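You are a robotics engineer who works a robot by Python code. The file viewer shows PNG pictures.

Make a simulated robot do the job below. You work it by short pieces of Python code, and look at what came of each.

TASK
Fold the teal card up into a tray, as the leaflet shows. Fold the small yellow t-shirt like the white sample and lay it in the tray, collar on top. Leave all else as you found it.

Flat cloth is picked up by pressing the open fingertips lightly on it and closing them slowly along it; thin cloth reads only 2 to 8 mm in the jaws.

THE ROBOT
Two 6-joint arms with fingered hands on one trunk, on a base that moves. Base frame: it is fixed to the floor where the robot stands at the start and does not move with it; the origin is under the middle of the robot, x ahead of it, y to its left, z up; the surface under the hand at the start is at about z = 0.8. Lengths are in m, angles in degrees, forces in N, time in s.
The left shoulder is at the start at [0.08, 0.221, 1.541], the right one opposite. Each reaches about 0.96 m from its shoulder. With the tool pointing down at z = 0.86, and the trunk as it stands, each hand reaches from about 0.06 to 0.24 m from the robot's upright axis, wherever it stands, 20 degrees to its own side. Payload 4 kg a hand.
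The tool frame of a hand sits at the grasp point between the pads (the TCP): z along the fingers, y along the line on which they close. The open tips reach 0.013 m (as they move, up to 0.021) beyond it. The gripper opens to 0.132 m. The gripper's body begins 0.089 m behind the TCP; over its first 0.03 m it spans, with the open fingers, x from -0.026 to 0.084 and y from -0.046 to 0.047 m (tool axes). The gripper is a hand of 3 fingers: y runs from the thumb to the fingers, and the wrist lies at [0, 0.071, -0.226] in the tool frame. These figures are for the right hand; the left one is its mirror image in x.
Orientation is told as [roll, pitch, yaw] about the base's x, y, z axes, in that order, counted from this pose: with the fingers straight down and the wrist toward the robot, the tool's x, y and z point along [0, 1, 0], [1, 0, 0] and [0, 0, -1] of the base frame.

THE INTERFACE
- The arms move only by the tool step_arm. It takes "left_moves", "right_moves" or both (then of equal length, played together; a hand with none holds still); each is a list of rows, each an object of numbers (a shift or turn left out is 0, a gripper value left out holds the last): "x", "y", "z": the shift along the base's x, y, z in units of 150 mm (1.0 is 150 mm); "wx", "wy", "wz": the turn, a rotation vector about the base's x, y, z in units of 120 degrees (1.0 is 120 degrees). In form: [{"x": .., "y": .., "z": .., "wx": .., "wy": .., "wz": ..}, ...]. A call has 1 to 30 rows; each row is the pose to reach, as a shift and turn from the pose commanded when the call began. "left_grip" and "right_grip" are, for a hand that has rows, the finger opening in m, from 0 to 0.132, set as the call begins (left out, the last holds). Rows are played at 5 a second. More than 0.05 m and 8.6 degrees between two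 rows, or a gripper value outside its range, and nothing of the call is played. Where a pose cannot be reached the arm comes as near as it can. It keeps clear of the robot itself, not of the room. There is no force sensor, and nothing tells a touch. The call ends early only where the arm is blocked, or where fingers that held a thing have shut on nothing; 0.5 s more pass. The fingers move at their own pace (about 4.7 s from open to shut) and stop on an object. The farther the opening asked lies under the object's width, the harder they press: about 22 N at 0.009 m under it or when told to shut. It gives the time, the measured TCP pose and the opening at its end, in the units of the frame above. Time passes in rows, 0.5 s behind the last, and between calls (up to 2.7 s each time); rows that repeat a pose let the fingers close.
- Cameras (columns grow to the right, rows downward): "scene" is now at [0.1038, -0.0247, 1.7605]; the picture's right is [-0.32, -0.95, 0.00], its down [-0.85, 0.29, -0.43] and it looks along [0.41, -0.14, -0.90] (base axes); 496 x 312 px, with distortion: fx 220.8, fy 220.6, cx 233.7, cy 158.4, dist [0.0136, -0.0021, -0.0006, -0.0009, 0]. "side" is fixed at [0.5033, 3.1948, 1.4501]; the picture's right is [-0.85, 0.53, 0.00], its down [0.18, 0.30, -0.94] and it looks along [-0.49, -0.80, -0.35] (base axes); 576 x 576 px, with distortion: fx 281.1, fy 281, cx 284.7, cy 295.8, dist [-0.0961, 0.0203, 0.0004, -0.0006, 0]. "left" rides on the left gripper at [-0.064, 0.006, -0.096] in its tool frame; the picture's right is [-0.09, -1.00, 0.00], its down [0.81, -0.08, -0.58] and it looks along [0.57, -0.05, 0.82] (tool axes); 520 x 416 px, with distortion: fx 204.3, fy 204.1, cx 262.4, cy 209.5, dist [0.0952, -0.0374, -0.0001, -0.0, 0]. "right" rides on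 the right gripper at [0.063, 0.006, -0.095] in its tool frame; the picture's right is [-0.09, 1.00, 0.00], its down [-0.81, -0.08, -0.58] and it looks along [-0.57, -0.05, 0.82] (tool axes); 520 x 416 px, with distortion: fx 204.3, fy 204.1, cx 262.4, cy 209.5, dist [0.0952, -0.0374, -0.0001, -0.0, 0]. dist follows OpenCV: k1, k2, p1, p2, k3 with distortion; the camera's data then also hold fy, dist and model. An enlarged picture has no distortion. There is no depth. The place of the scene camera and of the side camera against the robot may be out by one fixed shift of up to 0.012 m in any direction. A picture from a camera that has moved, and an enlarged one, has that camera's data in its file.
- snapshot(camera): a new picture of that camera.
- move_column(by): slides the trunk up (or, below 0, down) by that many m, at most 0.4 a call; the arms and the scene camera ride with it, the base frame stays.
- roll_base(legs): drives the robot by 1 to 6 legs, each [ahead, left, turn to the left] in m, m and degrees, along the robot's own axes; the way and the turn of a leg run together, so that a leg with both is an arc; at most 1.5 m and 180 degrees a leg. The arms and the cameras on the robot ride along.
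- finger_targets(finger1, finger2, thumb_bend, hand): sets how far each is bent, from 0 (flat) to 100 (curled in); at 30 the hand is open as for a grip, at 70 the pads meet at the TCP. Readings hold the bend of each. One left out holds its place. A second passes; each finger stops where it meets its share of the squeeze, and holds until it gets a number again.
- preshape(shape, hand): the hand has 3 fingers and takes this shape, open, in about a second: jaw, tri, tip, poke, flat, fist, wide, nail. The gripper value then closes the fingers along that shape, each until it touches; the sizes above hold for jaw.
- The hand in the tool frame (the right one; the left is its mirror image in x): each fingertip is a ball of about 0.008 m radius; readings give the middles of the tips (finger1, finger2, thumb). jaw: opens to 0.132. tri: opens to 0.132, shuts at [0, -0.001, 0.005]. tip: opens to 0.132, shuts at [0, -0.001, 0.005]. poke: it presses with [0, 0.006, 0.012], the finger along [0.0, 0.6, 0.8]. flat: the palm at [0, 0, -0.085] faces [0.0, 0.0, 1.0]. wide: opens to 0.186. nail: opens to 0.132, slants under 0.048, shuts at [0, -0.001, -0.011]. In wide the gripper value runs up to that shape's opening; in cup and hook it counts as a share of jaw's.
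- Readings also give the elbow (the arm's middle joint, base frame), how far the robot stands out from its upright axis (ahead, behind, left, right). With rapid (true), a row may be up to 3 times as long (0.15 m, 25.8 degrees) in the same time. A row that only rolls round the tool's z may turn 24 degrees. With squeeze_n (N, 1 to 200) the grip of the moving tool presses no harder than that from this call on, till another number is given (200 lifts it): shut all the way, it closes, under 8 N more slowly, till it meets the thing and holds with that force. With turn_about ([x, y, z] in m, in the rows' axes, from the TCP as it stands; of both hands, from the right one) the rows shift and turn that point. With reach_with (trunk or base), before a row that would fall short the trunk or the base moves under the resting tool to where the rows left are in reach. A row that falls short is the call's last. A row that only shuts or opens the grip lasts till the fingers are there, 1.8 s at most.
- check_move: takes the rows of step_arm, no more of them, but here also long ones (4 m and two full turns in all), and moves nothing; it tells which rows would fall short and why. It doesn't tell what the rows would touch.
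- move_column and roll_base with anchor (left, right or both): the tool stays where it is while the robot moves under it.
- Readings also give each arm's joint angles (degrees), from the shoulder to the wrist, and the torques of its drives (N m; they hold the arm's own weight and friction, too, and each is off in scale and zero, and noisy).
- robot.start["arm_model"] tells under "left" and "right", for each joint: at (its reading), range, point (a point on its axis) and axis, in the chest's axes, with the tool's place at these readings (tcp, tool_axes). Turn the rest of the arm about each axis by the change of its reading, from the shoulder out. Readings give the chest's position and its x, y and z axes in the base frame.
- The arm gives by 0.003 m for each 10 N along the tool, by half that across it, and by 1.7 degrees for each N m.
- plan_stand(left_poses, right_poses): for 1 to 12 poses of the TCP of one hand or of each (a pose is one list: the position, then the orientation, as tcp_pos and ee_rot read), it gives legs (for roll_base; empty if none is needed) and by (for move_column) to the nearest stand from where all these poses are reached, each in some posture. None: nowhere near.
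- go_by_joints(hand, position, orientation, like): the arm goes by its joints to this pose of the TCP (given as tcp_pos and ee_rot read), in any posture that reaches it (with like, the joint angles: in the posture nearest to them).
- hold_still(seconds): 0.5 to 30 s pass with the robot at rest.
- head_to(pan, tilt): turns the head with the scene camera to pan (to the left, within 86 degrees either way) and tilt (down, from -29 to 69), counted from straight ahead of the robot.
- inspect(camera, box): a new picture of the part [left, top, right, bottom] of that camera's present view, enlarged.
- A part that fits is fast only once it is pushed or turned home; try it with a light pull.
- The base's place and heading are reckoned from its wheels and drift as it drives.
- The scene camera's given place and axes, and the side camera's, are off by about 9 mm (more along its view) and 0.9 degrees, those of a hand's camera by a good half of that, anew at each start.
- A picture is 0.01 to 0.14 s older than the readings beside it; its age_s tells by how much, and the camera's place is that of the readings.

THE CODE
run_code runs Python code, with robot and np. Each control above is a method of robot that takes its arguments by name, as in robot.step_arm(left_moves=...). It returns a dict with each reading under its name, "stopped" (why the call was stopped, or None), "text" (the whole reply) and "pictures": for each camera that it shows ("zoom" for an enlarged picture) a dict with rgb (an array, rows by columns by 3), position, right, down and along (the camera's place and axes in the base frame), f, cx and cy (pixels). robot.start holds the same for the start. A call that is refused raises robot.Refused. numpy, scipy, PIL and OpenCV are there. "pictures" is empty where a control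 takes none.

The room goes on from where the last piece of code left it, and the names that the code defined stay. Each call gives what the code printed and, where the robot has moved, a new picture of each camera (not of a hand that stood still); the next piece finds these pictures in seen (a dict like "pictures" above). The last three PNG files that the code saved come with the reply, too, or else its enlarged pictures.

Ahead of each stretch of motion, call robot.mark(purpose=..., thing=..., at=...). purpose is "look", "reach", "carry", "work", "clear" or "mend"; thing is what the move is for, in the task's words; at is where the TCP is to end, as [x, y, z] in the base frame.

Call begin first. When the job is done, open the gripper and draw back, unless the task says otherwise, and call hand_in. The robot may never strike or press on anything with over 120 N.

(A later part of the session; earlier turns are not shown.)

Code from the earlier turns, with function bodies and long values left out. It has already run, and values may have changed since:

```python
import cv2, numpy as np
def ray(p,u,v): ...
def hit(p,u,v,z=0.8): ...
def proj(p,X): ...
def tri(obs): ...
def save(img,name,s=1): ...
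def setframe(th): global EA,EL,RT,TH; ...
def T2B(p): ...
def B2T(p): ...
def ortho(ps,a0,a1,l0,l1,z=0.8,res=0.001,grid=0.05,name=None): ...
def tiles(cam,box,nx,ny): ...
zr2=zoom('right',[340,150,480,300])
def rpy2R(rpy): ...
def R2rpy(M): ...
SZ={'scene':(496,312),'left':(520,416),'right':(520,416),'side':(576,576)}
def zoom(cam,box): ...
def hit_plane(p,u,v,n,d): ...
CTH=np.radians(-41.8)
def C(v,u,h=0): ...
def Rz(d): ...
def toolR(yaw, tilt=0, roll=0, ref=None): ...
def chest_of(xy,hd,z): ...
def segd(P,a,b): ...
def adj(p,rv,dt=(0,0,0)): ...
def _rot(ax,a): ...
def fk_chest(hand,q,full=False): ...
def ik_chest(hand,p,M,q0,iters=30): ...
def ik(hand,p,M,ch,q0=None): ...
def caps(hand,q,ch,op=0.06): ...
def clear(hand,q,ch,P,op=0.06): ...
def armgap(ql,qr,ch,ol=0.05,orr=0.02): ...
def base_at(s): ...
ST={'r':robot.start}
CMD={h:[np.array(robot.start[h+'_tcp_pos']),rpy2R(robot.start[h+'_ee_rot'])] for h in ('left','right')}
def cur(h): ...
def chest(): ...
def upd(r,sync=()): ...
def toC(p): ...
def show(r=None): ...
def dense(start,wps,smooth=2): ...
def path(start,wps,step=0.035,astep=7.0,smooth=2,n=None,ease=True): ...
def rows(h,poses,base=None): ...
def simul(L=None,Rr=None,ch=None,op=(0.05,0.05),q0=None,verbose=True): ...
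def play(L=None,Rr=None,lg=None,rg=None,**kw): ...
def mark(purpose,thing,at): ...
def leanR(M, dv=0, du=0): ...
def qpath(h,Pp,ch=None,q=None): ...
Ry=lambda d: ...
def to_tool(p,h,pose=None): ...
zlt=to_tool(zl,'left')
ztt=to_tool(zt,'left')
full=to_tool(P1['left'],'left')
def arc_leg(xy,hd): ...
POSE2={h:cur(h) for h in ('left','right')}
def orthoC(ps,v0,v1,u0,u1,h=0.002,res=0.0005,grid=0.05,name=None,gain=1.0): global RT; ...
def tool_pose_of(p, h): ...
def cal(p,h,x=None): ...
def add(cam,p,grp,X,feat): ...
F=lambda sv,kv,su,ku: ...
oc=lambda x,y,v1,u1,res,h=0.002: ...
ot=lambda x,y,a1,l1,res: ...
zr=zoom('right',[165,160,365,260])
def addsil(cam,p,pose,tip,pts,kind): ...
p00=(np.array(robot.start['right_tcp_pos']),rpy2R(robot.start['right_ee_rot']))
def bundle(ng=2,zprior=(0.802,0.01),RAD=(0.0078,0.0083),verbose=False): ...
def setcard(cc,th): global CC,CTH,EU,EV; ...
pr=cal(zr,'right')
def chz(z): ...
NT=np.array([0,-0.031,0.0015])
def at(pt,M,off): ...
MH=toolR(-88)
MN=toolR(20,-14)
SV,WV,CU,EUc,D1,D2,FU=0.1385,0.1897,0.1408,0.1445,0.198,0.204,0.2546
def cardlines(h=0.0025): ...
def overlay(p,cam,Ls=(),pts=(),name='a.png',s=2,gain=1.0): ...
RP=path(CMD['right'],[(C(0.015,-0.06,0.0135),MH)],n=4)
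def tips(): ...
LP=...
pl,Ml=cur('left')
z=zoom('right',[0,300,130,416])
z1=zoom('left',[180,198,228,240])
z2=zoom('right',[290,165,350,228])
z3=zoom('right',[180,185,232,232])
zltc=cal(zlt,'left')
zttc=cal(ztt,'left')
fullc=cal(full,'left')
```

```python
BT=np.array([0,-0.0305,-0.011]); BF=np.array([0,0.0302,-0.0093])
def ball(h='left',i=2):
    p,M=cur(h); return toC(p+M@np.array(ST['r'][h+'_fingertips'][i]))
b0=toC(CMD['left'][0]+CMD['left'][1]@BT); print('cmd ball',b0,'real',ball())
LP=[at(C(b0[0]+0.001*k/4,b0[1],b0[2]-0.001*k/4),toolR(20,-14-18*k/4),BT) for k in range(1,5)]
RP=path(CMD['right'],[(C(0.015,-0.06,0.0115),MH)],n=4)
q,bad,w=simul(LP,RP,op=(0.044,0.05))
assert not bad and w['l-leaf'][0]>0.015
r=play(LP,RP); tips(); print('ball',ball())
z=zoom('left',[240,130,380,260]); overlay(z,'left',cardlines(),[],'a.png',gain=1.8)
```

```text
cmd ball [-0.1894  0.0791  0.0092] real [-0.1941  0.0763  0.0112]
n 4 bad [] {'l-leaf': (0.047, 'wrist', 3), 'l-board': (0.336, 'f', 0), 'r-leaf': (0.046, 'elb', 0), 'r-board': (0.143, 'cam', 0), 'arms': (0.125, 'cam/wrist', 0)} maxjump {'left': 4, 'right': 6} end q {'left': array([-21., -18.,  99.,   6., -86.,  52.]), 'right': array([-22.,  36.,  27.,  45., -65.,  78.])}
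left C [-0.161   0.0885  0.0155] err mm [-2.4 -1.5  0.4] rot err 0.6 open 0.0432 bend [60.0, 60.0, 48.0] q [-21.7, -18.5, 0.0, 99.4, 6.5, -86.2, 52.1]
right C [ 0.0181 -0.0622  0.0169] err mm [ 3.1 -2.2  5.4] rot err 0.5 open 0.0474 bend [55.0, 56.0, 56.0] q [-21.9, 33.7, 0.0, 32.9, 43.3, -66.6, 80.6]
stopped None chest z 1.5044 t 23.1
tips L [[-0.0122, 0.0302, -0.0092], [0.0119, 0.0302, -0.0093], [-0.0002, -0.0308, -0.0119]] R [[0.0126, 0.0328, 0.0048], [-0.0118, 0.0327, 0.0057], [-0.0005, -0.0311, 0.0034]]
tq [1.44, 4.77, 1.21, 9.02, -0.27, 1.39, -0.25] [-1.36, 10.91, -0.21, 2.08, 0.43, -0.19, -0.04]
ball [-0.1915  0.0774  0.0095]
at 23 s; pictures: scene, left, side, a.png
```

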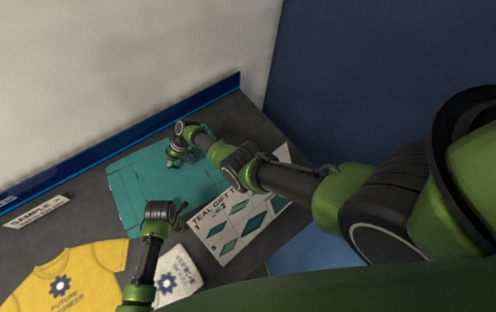

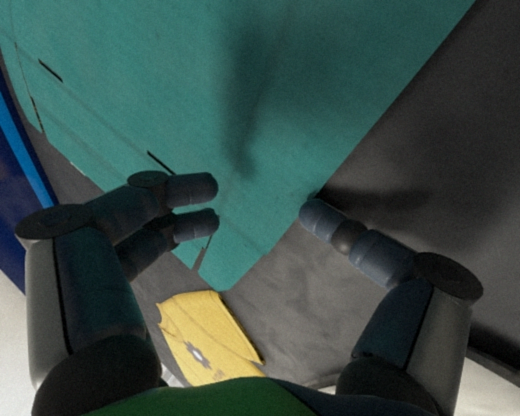

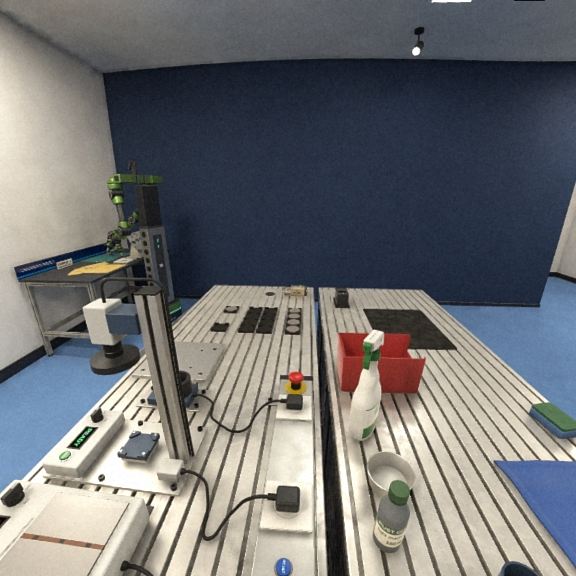

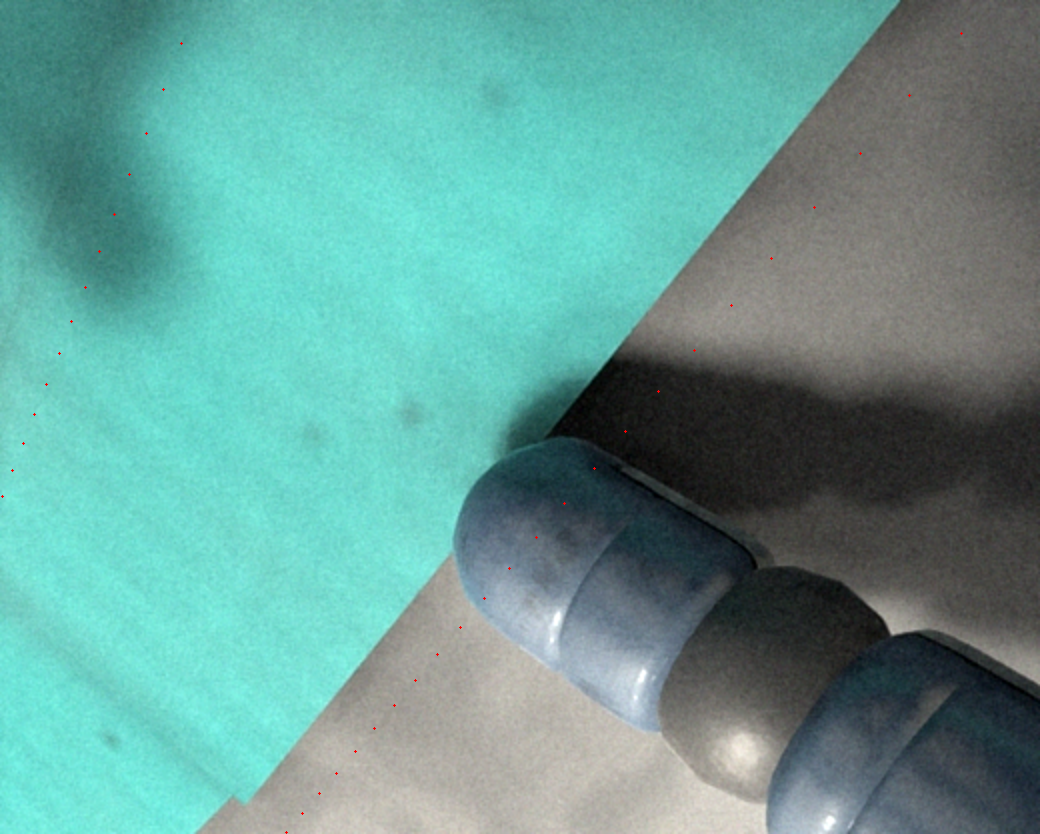

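```python
def snap(cam): return robot.snapshot(camera=cam)['pictures'][cam]
def zoom_at(cam,X,half,p=None):
    p=p or snap(cam); u,v=proj(cal(p,cam),X)[0]; w,h=SZ[cam]
    if not(0<=u<w and 0<=v<h): return None
    hx=half; hy=half*h/w; u=np.clip(u,hx,w-hx); v=np.clip(v,hy,h-hy)
    return cal(zoom(cam,[u-hx,v-hy,u+hx,v+hy]),cam)
def slot(cam,sv,su,p=None,h=0.003,win=0.018):
    X=C(sv*0.0728,su*0.1372,h); z=zoom_at(cam,X,70,p)
    if z is None: return None
    res=0.0002; v1=sv*0.0728+0.018+win; u1=su*0.1372+win
    o=orthoC(z,v1-0.036-2*win,v1,u1-2*win,u1,h=h,res=res,grid=None).astype(float)
    m=((o[...,1]-o[...,0])<0.45*np.median(o[...,1]-o[...,0])).astype(np.uint8)
    n,lab,st,ce=cv2.connectedComponentsWithStats(m)
    for i in range(1,n):
        L=st[i,3]*res; W=st[i,2]*res
        if 0.033<L<0.04 and W<0.012: return np.array([v1-ce[i,1]*res,u1-ce[i,0]*res]),L
def findcard(apply=True,cams=('left','right'),win=0.018):
    A=[];B=[]
    for cam in cams:
        p=snap(cam)
        for sv in (1,-1):
            for su in (1,-1):
                s=slot(cam,sv,su,p,win=win)
                if s: A.append([sv*0.0728,su*0.1372]); B.append(s[0]); print(cam,sv,su,((s[0]-A[-1])*1000).round(1),round(s[1],4))
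    A=np.array(A);B=np.array(B)
    if len(A)==0: print('none'); return
    a=A-A.mean(0); b=B-B.mean(0); th=np.arctan2((a[:,0]*b[:,1]-a[:,1]*b[:,0]).sum(),(a*b).sum()) if np.abs(a).max()>0.01 else 0
    t=B.mean(0)-Rz(np.degrees(th))[:2,:2]@A.mean(0); print('shift mm',(t*1000).round(1),'deg',np.degrees(th).round(2))
    if apply: setcard(C(t[0],t[1]),CTH+th)
findcard()
print('ball',ball())
z=zoom('left',[140,0,520,300]); overlay(z,'left',cardlines(0.003),[],'a.png',gain=1.8)
z=zoom('right',[0,240,200,400]); overlay(z,'right',cardlines(0.003),[],'b.png',gain=1.3)
```

```text
left 1 1 [ 4.9 -1.9] 0.0366
left -1 1 [ 7.  -0.3] 0.0338
right 1 -1 [ 2.  -1.4] 0.037
right -1 1 [5.8 0.1] 0.0364
right -1 -1 [ 3.2 -0.6] 0.0392
shift mm [ 4.3 -1. ] deg -0.66
ball [-0.1967  0.0761  0.0095]
at 23 s; pictures: a.png, b.png
```

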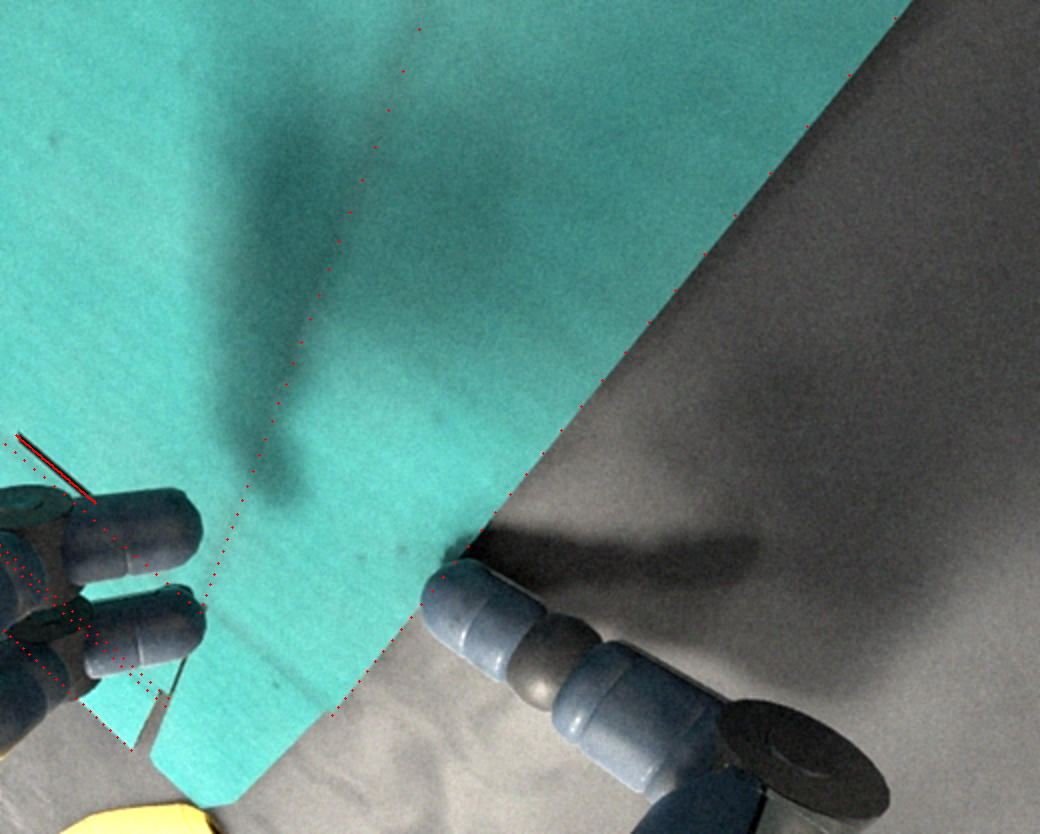

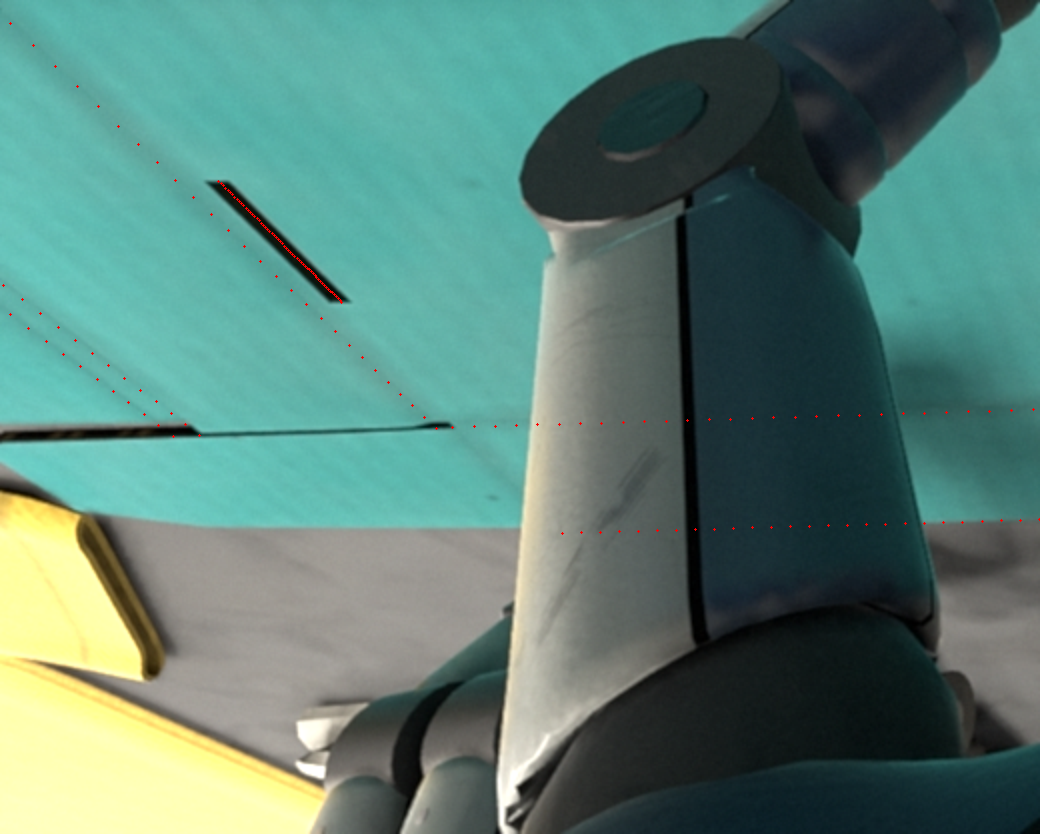

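```python
def arcpts(b0,hinge,sgn,angs,axis=0):
    # b0: point in card coordinates; hinge: (coordinate,h); sgn: side of the flap; returns card coordinates
    d=(b0[axis]-hinge[0])*sgn; e=b0[2]-hinge[1]; o=[]
    for a in np.radians(angs):
        b=np.array(b0,float); b[axis]=hinge[0]+sgn*(d*np.cos(a)-e*np.sin(a)); b[2]=hinge[1]+d*np.sin(a)+e*np.cos(a); o.append(b)
    return o
b0=toC(CMD['left'][0]+CMD['left'][1]@BT); Mk=CMD['left'][1]
corner=np.array([-WV,b0[1],0.003]); off=b0-corner; print(off)
LP=[at(C(*(b+off)),Mk,BT) for b in arcpts(corner,(-SV,0.002),-1,[3,7,11,15])]
r=play(LP); tips(); print('ball',ball())
z=zoom('left',[140,0,520,300]); overlay(z,'left',cardlines(0.003),[],'a.png',gain=1.8)
z=zoom('right',[0,240,200,400]); overlay(z,'right',cardlines(0.003),[],'b.png',gain=1.3)
```

```text
[-0.0039  0.      0.0052]
left C [-0.1623  0.0874  0.0287] err mm [-0.5 -1.7  0.4] rot err 0.2 open 0.0435 bend [60.0, 60.0, 48.0] q [-21.5, -18.8, 0.0, 101.8, 6.3, -87.9, 52.2]
right C [ 0.0148 -0.0603  0.0169] err mm [ 3.4 -1.4  5.4] rot err 0.5 open 0.048 bend [55.0, 55.0, 56.0] q [-21.9, 33.5, 0.0, 33.4, 43.5, -66.7, 80.7]
stopped None chest z 1.5044 t 24.4
tips L [[-0.0122, 0.0302, -0.0092], [0.0119, 0.0302, -0.0093], [-0.0002, -0.0308, -0.0119]] R [[0.0126, 0.0328, 0.0048], [-0.0118, 0.0327, 0.0057], [-0.0001, -0.0306, 0.0038]]
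tq [1.15, 1.36, 2.12, 7.61, 0.21, 0.07, -0.12] [0.0, 10.91, -0.08, 2.15, 0.1, -0.21, -0.06]
ball [-0.1927  0.0759  0.0225]
at 24 s; pictures: scene, left, side, a.png, b.png
```

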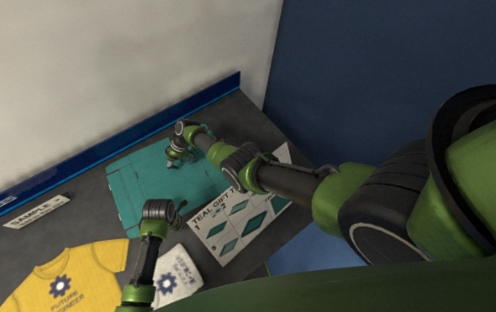

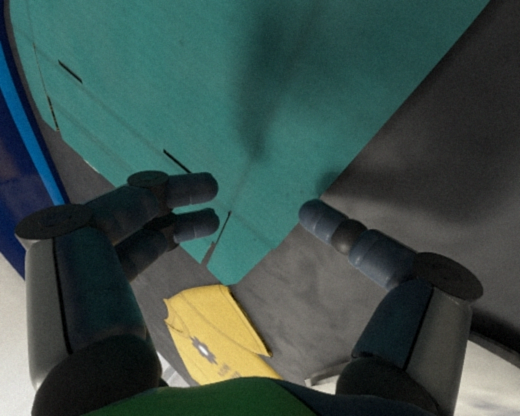

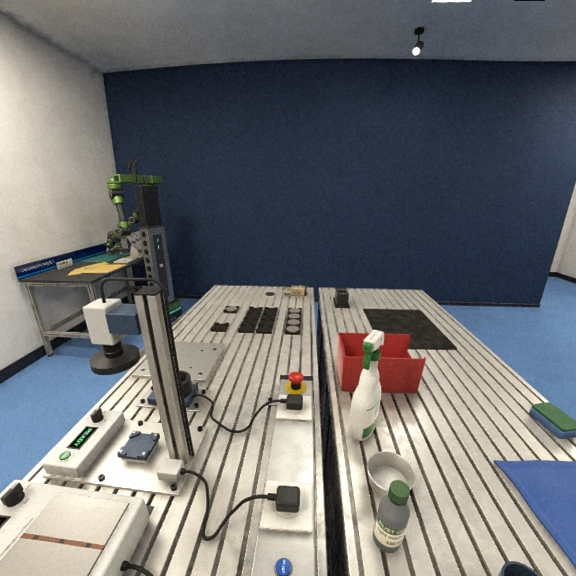

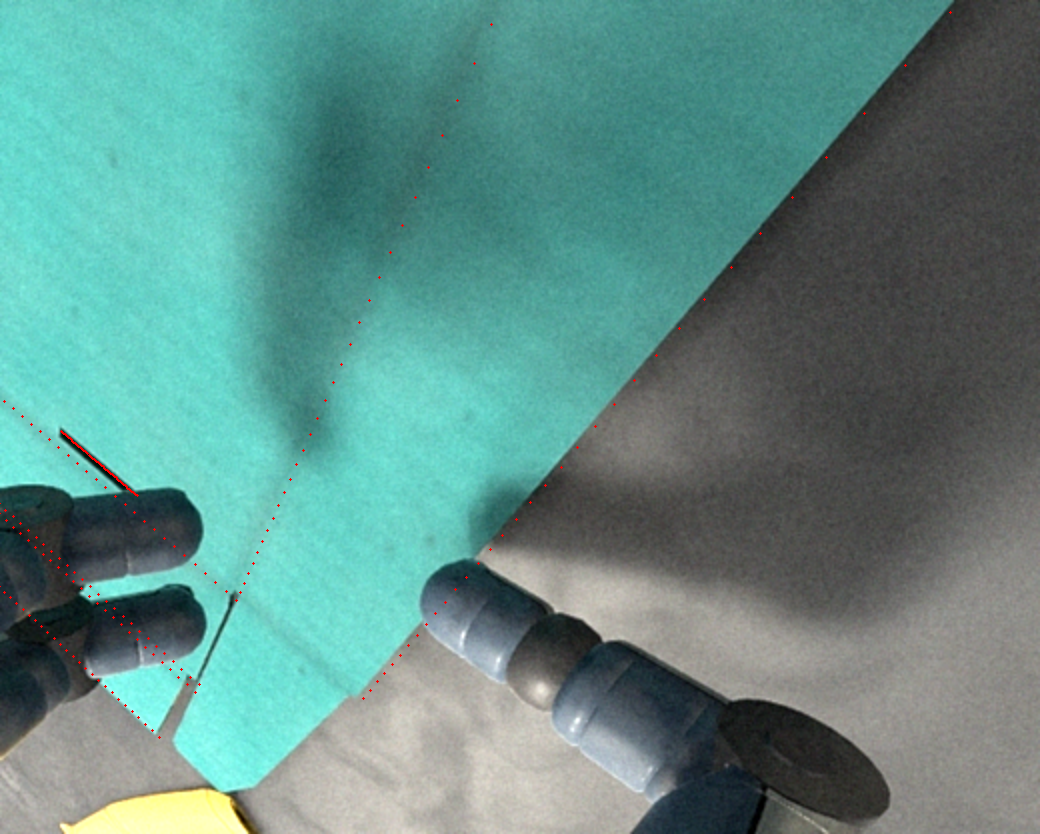

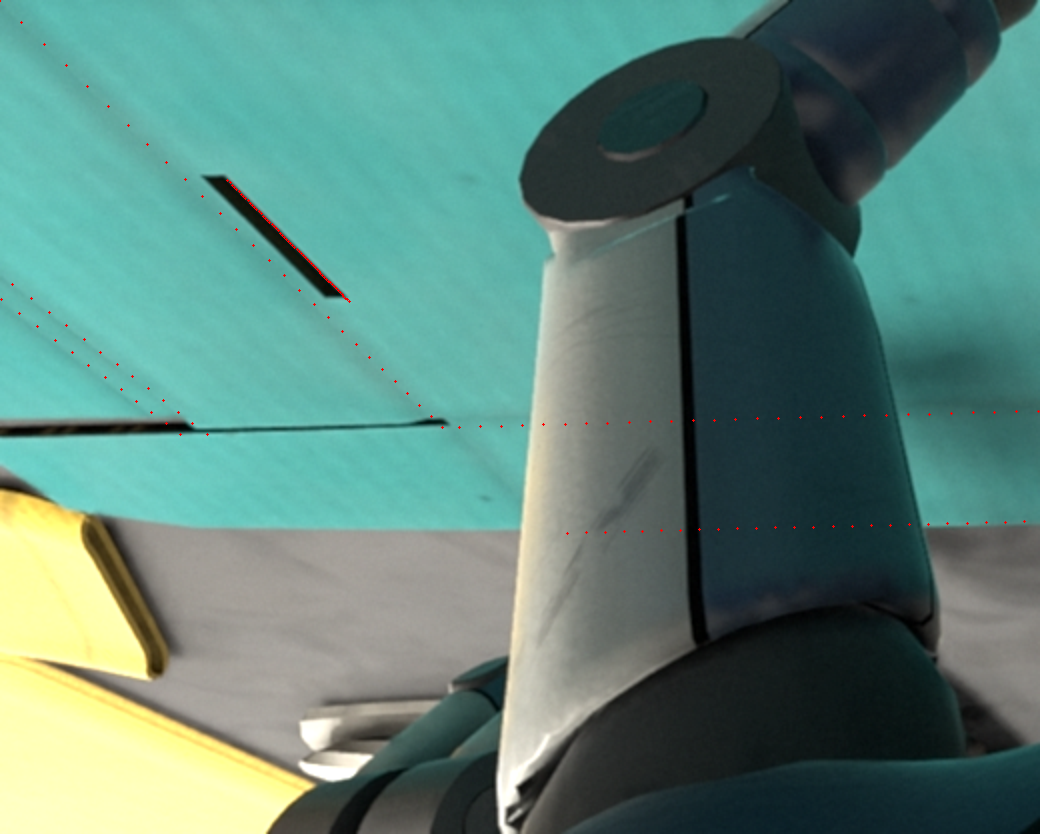

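```python
def tealmask(o):
    o=o.astype(float); return (o[...,1]-o[...,0])/(o[...,1]+8)
def edge_v(cam,v,u0,u1,h=0.003,win=0.02,axis=0):
    p=snap(cam); um=(u0+u1)/2
    X=C(v,um,h) if axis==0 else C(um,v,h)
    z=zoom_at(cam,X,70,p); res=0.0002
    o=orthoC(z,v-win,v+win,u0,u1,h=h,res=res,grid=None) if axis==0 else orthoC(z,u0,u1,v-win,v+win,h=h,res=res,grid=None).transpose(1,0,2)
    pr=tealmask(o).mean(1); g=np.abs(np.gradient(cv2.GaussianBlur(pr[:,None],(1,7),0)[:,0])); i=g[3:-3].argmax()+3
    e=v+win-i*res; c=toC(z['position']); return e,c
findcard()
for cam,u0,u1 in [('right',0.005,0.02),('right',-0.04,-0.02),('left',0.03,0.05),('left',0.115,0.13),('left',-0.02,0.0)]:
    e,c=edge_v(cam,-WV,u0,u1); print(cam,u0,'edge',round(e,4),'cam',c,'-> rise mm',round(1000*(c[2]-0.003)*(1-(c[0]+WV)/(c[0]-e)),2))
```

```text
left 1 1 [0.4 0.3] 0.0366
right 1 -1 [-0.4  0.8] 0.037
right -1 1 [1.1 1.7] 0.0364
shift mm [0.1 1.1] deg -0.29
right 0.005 edge -0.1917 cam [ 0.0878 -0.0661  0.123 ] -> rise mm 0.86
right -0.04 edge -0.1923 cam [ 0.0878 -0.0661  0.123 ] -> rise mm 1.11
left 0.03 edge -0.1893 cam [-0.1869  0.0072  0.1169] -> rise mm -18.78
left 0.115 edge -0.1891 cam [-0.1869  0.0072  0.1169] -> rise mm -30.71
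left -0.02 edge -0.1893 cam [-0.1869  0.0072  0.1169] -> rise mm -18.78
at 24 s; pictures: 117_zoom.png, 119_zoom.png, 121_zoom.png
```

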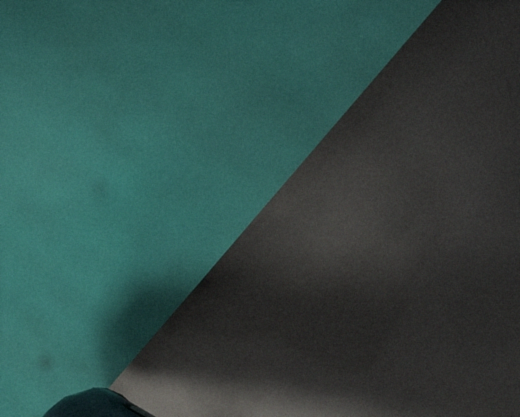

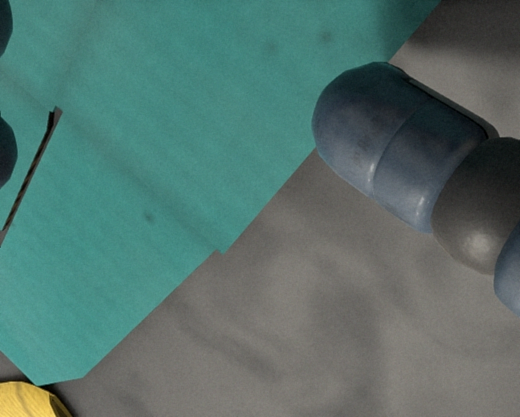

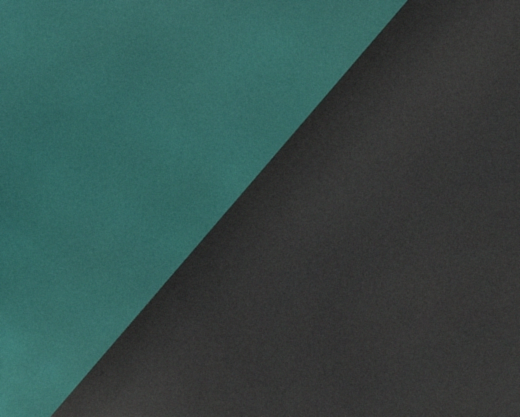

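```python
U=0.065
A_=path(CMD['left'],[at(C(-0.204,0.072,0.017),toolR(20,-20),BT),at(C(-0.202,U,0.0083),toolR(20,-8),BT)],n=5,ease=False)
B_=[at(C(v,U,0.0083),toolR(20,-8),BT) for v in (-0.198,-0.194,-0.191)]
C_=[at(C(-0.191,U,0.0083+0.0003*k),toolR(20,-8-5*k),BT) for k in range(1,7)]
LP=A_+B_+C_
q,bad,w=simul(LP,None,op=(0.044,0.05))
assert not bad and w['l-leaf'][0]>0.012
mark('mend','teal card: near long wall',LP[-1][0])
r=play(LP); tips(); print('ball',ball())
findcard()
for cam,u0,u1 in [('right',0.005,0.02),('right',-0.04,-0.02),('left',0.02,0.04)]:
    e,c=edge_v(cam,-WV,u0,u1); print(cam,u0,'edge',round(e,4),'cam',c,'-> rise mm',round(1000*(c[2]-0.003)*(1-(c[0]+WV)/(c[0]-e)),2))
z=zoom('left',[140,0,520,300]); overlay(z,'left',cardlines(0.003),[],'a.png',gain=1.8)
z=zoom('right',[0,240,200,400]); overlay(z,'right',cardlines(0.003),[],'b.png',gain=1.3)
```

```text
n 14 bad [] {'l-leaf': (0.021, 'wrist', 13), 'l-board': (0.317, 'wrist', 7), 'arms': (0.107, 'cam/wrist', 7)} maxjump {'left': 4} end q {'left': array([-28., -19.,  99.,   2., -81.,  58.]), 'right': array([-22.,  34.,  33.,  44., -67.,  81.])}
left C [-0.1641  0.0747  0.0201] err mm [-2.  -0.9 -0.1] rot err 0.4 open 0.0461 bend [60.0, 60.0, 48.0] q [-27.9, -19.3, 0.0, 99.5, 1.9, -81.5, 57.9]
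right C [ 0.0154 -0.0609  0.017 ] err mm [ 3.8 -1.   5.5] rot err 0.5 open 0.0483 bend [55.0, 55.0, 56.0] q [-21.9, 33.6, 0.0, 33.1, 43.6, -66.6, 80.4]
stopped None chest z 1.5044 t 27.9
tips L [[-0.0122, 0.0302, -0.0092], [0.0119, 0.0302, -0.0093], [-0.0004, -0.0321, -0.0112]] R [[0.0126, 0.0328, 0.0048], [-0.0118, 0.0327, 0.0057], [-0.0003, -0.0325, 0.0036]]
tq [0.79, 5.62, 0.41, 8.88, -0.58, 1.63, -0.21] [-0.25, 10.37, -0.28, 1.42, 0.02, -0.49, 0.13]
ball [-0.1943  0.0633  0.0094]
left 1 1 [ 2.  -0.6] 0.0368
right 1 -1 [0.4 0.1] 0.037
right -1 1 [3.1 1.5] 0.0364
shift mm [1.5 0.5] deg -0.5
right 0.005 edge -0.1903 cam [ 0.0871 -0.0657  0.1232] -> rise mm 0.26
right -0.04 edge -0.1907 cam [ 0.0871 -0.0657  0.1232] -> rise mm 0.43
left 0.02 edge -0.1895 cam [-0.1989 -0.0087  0.1029] -> rise mm 2.13
at 28 s; pictures: scene, left, side, a.png, b.png
```

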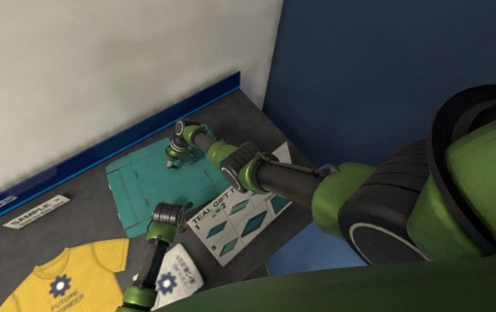

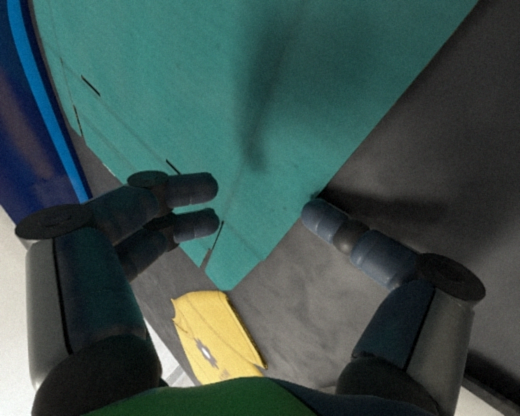

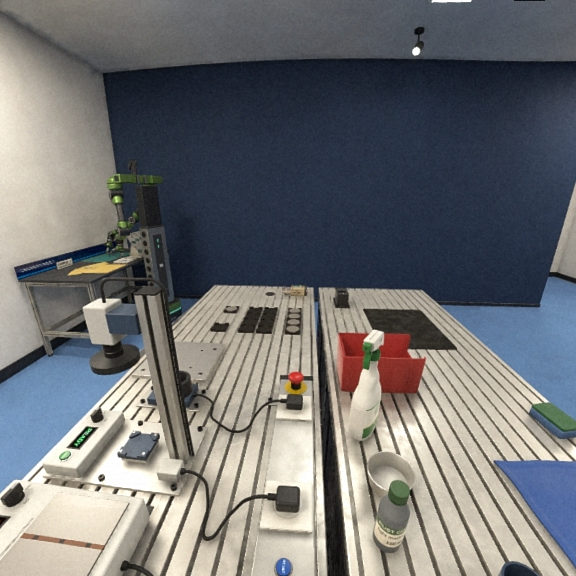

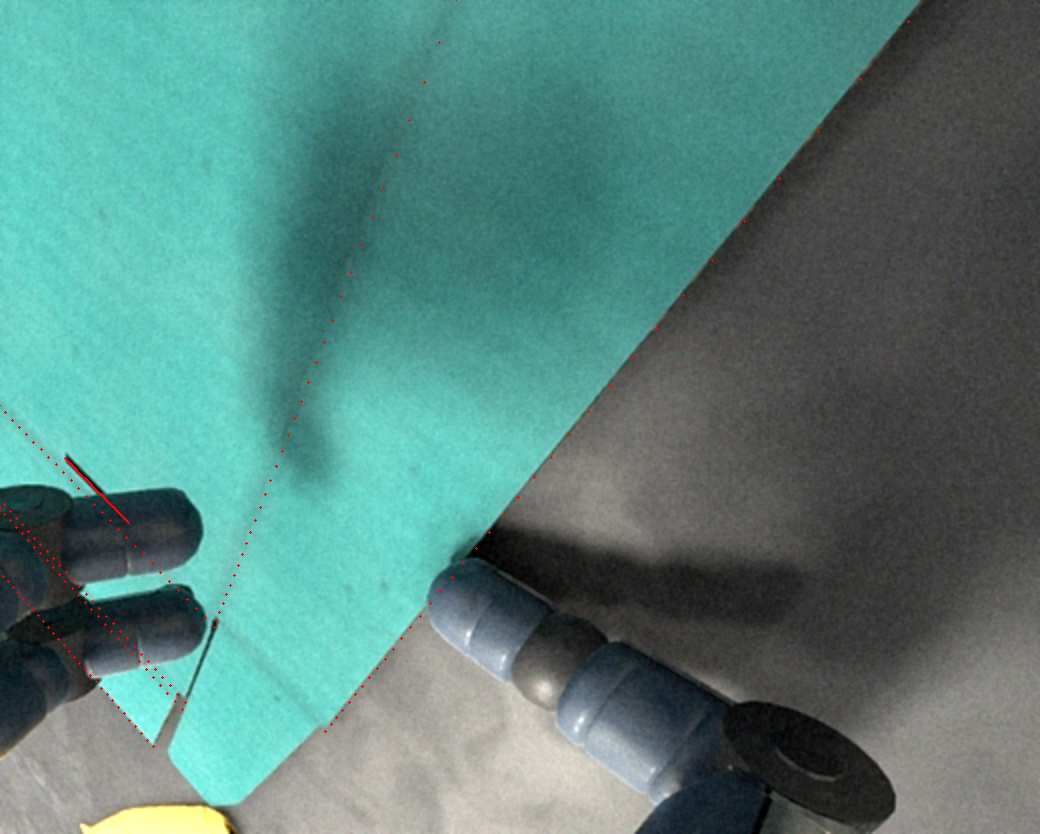

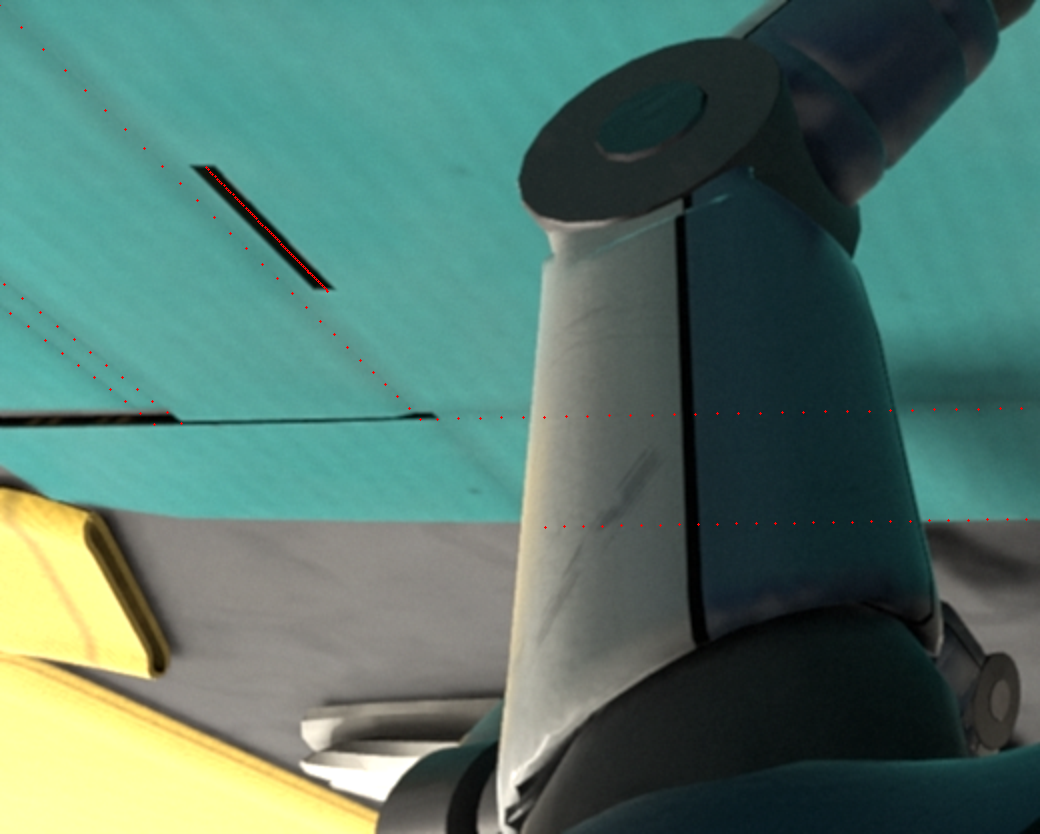

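```python
zr2t=cal(to_tool(zr2,'right',p00),'right')
print('C: DIP',hit_plane(zr2t,488/2,192/2,[1,0,0],0.0215),'tip',hit_plane(zr2t,388/2,166/2,[1,0,0],0.012))
zrt=cal(to_tool(zr,'right',pr if isinstance(pr,tuple) else POSE2['right']),'right')
print('D: DIP',hit_plane(zrt,952/2,283/2,[1,0,0],0.0215),'tip',hit_plane(zrt,765/2,283/2,[1,0,0],0.012),'tip2',hit_plane(zrt,757/2,445/2,[1,0,0],-0.012),'thumb',hit_plane(zrt,222/2,405/2,[1,0,0],0),'tDIP',hit_plane(zrt,108/2,520/2,[1,0,0],0))
zA=zoom('left',[185,162,225,194]); save(np.clip(zA['rgb']*2.5,0,255),'a.png',2)
zB=zoom('left',[298,188,346,226]); save(np.clip(zB['rgb']*2.5,0,255),'b.png',2)
save(np.clip(zr2['rgb'][30:110,190:280]*1.8,0,255),'c.png',10)
```

```text
C: DIP [ 0.0215  0.0687 -0.0196] tip [0.012  0.0732 0.003 ]
D: DIP [ 0.0215  0.046  -0.0153] tip [0.012  0.0329 0.0047] tip2 [-0.012   0.0332  0.0058] thumb [ 0.     -0.0336  0.0062] tDIP [ 0.     -0.0417 -0.015 ]
at 28 s; pictures: a.png, b.png, c.png
```

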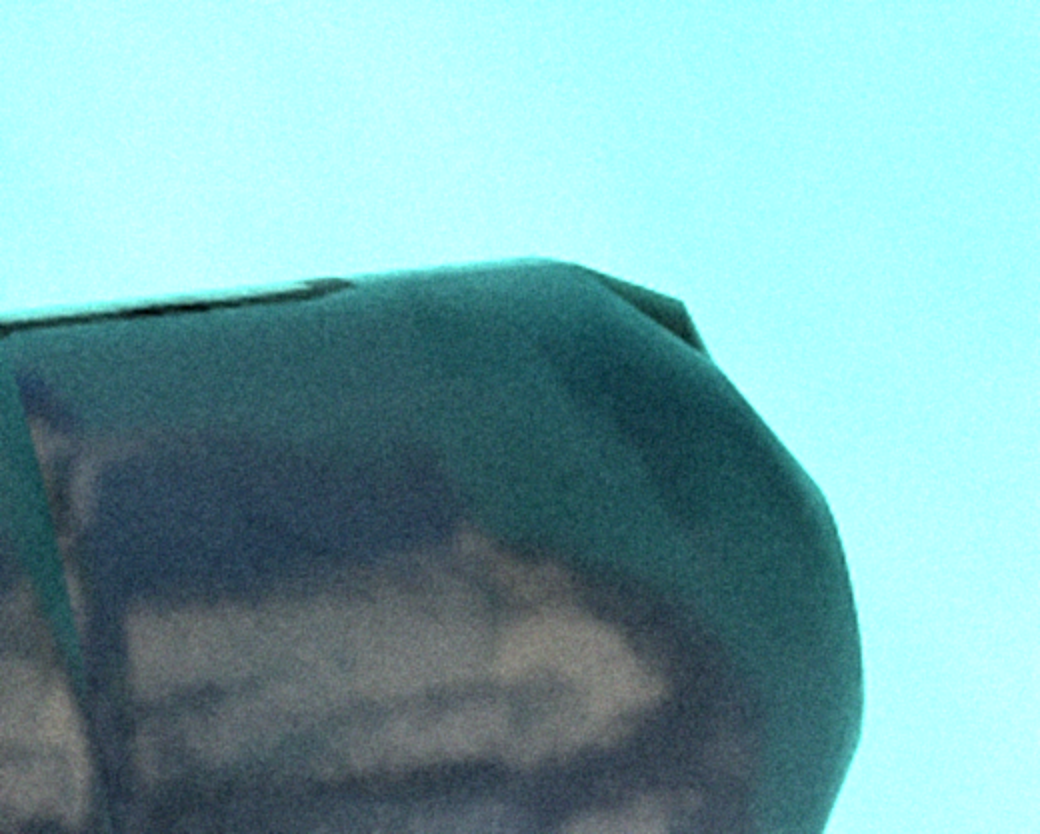

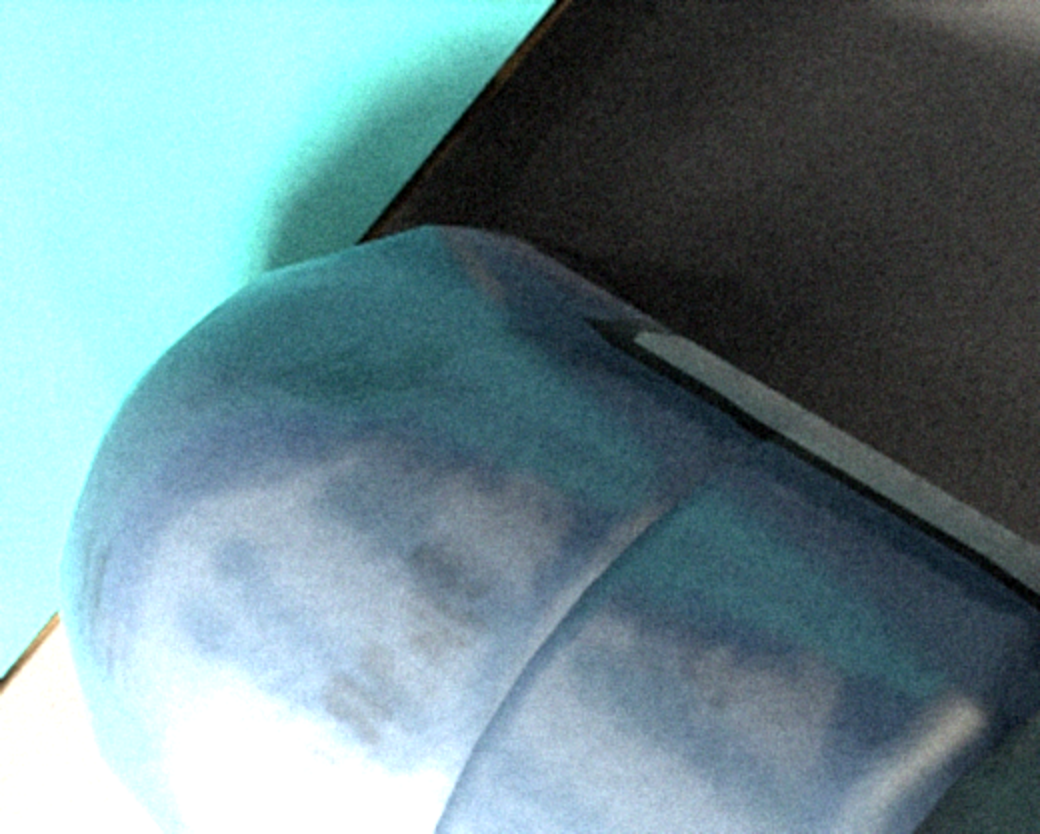

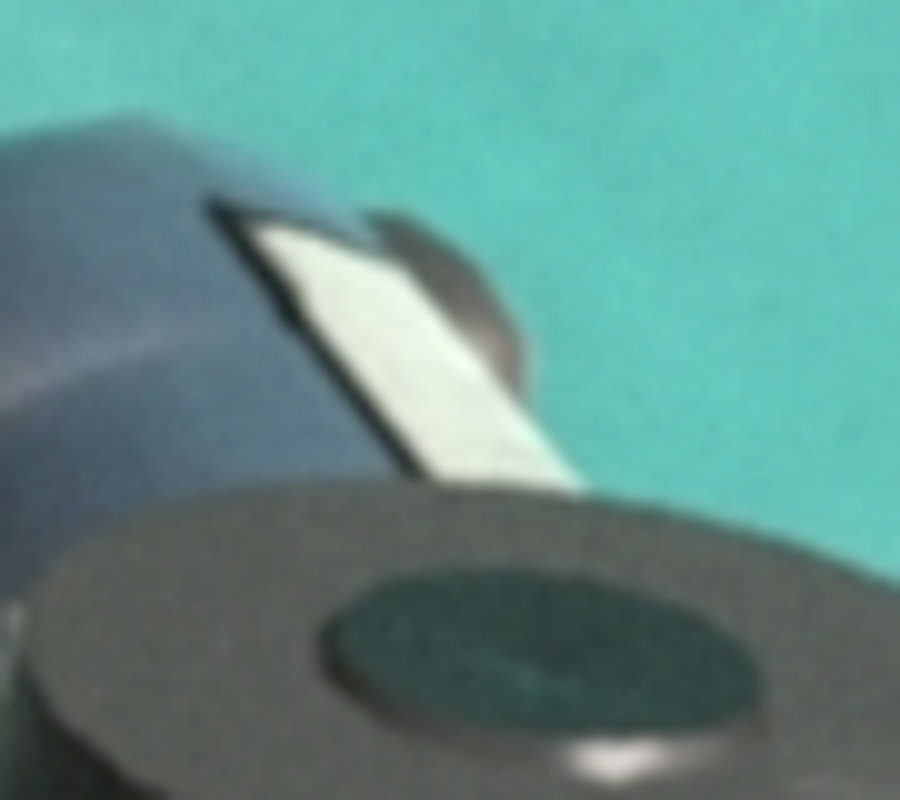

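```python
zAt=cal(to_tool(zA,'left'),'left')
z1n=zoom('left',[180,198,228,240]); z1t=cal(to_tool(z1n,'left'),'left'); save(np.clip(z1n['rgb']*2.5,0,255),'a.png',2)
sh=dict(z1t); sh['position']=z1t['position']-np.array([0.024,0,0])
for nm,a_,b_ in [('nail corner',(683,302),(703,212)),('shell corner',(355,284),(487,254)),('ball front',(862,700),(826,500))]:
    X,e=tri([(zAt,a_[0]/2,a_[1]/2),(sh,b_[0]/2,b_[1]/2)]); print(nm,X,np.round(e,4),'rel',(X-np.array([-0.012,0.0305,-0.0095]))*1000)
print('jaw D slant',np.degrees(np.arctan2(0.046-0.0329,0.02)),'open slant',np.degrees(np.arctan2(0.0687-0.074,0.0245)),'thumb jaw',np.degrees(np.arctan2(0.008,0.02)))
```

```text
nail corner [-0.0122  0.0276  0.0035] [0. 0.] rel [-0.2205 -2.9023 12.9731]
shell corner [-0.0162  0.0321 -0.0049] [0. 0.] rel [-4.1928  1.6207  4.6364]
ball front [-0.0074  0.0226 -0.0045] [0. 0.] rel [ 4.6171 -7.9276  5.0463]
jaw D slant 33.224798801211946 open slant -12.206506853558565 thumb jaw 21.80140948635181
at 28 s; pictures: a.png
```

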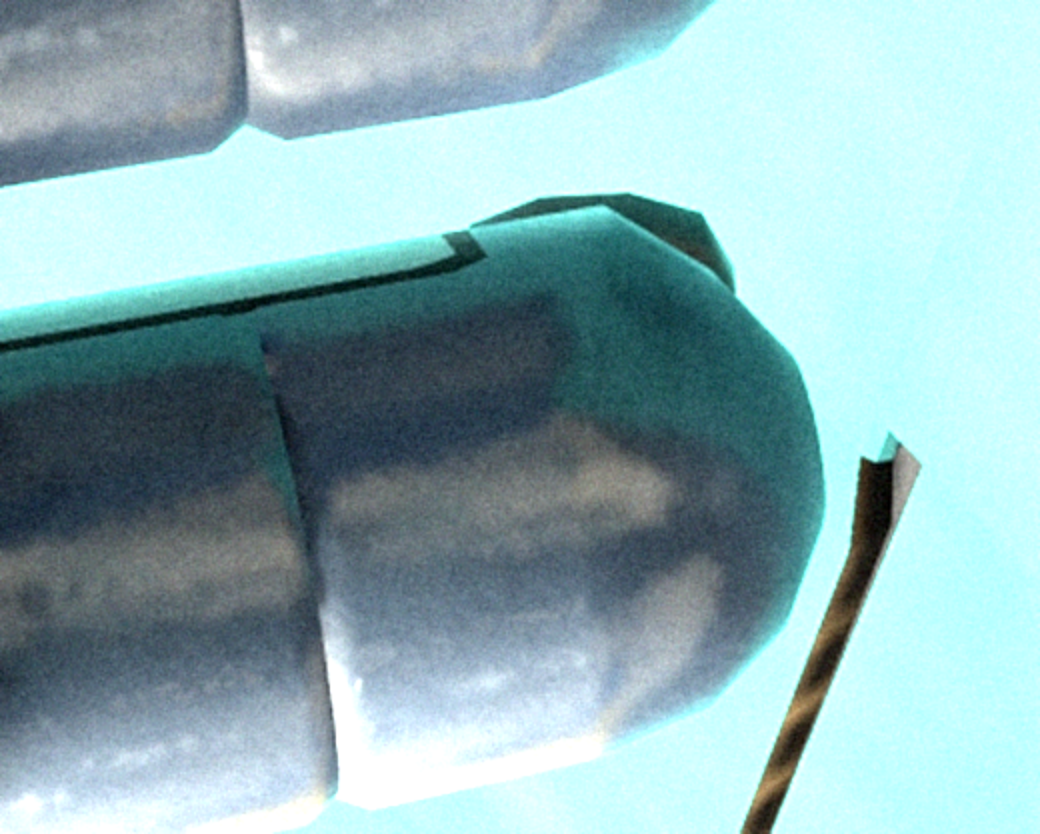

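```python
b0=toC(CMD['left'][0]+CMD['left'][1]@BT); print(b0)
LP=[at(C(b0[0],b0[1],b0[2]-0.0045*k/3),toolR(20,-38+2*k),BT) for k in range(1,4)]
r=play(LP); tips(); print('ball',ball())
findcard()
for cam,u0,u1 in [('right',0.005,0.02),('right',-0.04,-0.02),('left',0.02,0.04)]:
    e,c=edge_v(cam,-WV,u0,u1); print(cam,u0,'edge',round(e,4),'cam',c,'-> rise mm',round(1000*(c[2]-0.003)*(1-(c[0]+WV)/(c[0]-e)),2))
print('ball',ball())
zB=zoom('left',[280,160,376,236]); save(np.clip(zB['rgb']*2.2,0,255),'b.png',2)
```

```text
[-0.193   0.0628  0.0101]
left C [-0.1656  0.0725  0.0135] err mm [-2.3 -1.2  1.1] rot err 0.4 open 0.0432 bend [60.0, 60.0, 48.0] q [-23.4, -17.5, 0.0, 98.2, 6.4, -85.7, 52.1]
right C [ 0.0146 -0.0612  0.017 ] err mm [ 4.  -0.9  5.5] rot err 0.5 open 0.0483 bend [55.0, 55.0, 56.0] q [-21.8, 33.7, 0.0, 33.0, 43.6, -66.5, 80.3]
stopped None chest z 1.5044 t 29.2
tips L [[-0.0122, 0.0302, -0.0092], [0.0119, 0.0302, -0.0093], [0.0004, -0.0292, -0.0126]] R [[0.0126, 0.0328, 0.0048], [-0.0118, 0.0327, 0.0057], [-0.0003, -0.0325, 0.0036]]
tq [1.34, 5.55, 1.29, 8.87, 0.1, 1.62, -0.33] [-0.12, 10.48, -0.18, 0.86, 0.09, -0.72, 0.2]
ball [-0.1953  0.0623  0.0088]
left 1 1 [ 0.7 -0.6] 0.0366
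right 1 -1 [ 0.4 -0. ] 0.0368
right -1 1 [1.4 0.7] 0.0364
shift mm [0.7 0.1] deg -0.18
right 0.005 edge -0.1895 cam [ 0.0868 -0.0655  0.1233] -> rise mm -0.09
right -0.04 edge -0.1895 cam [ 0.0868 -0.0655  0.1233] -> rise mm -0.09
left 0.02 edge -0.1893 cam [-0.1917 -0.006   0.1019] -> rise mm 16.51
ball [-0.1962  0.0616  0.0088]
at 29 s; pictures: scene, left, side, b.png
```

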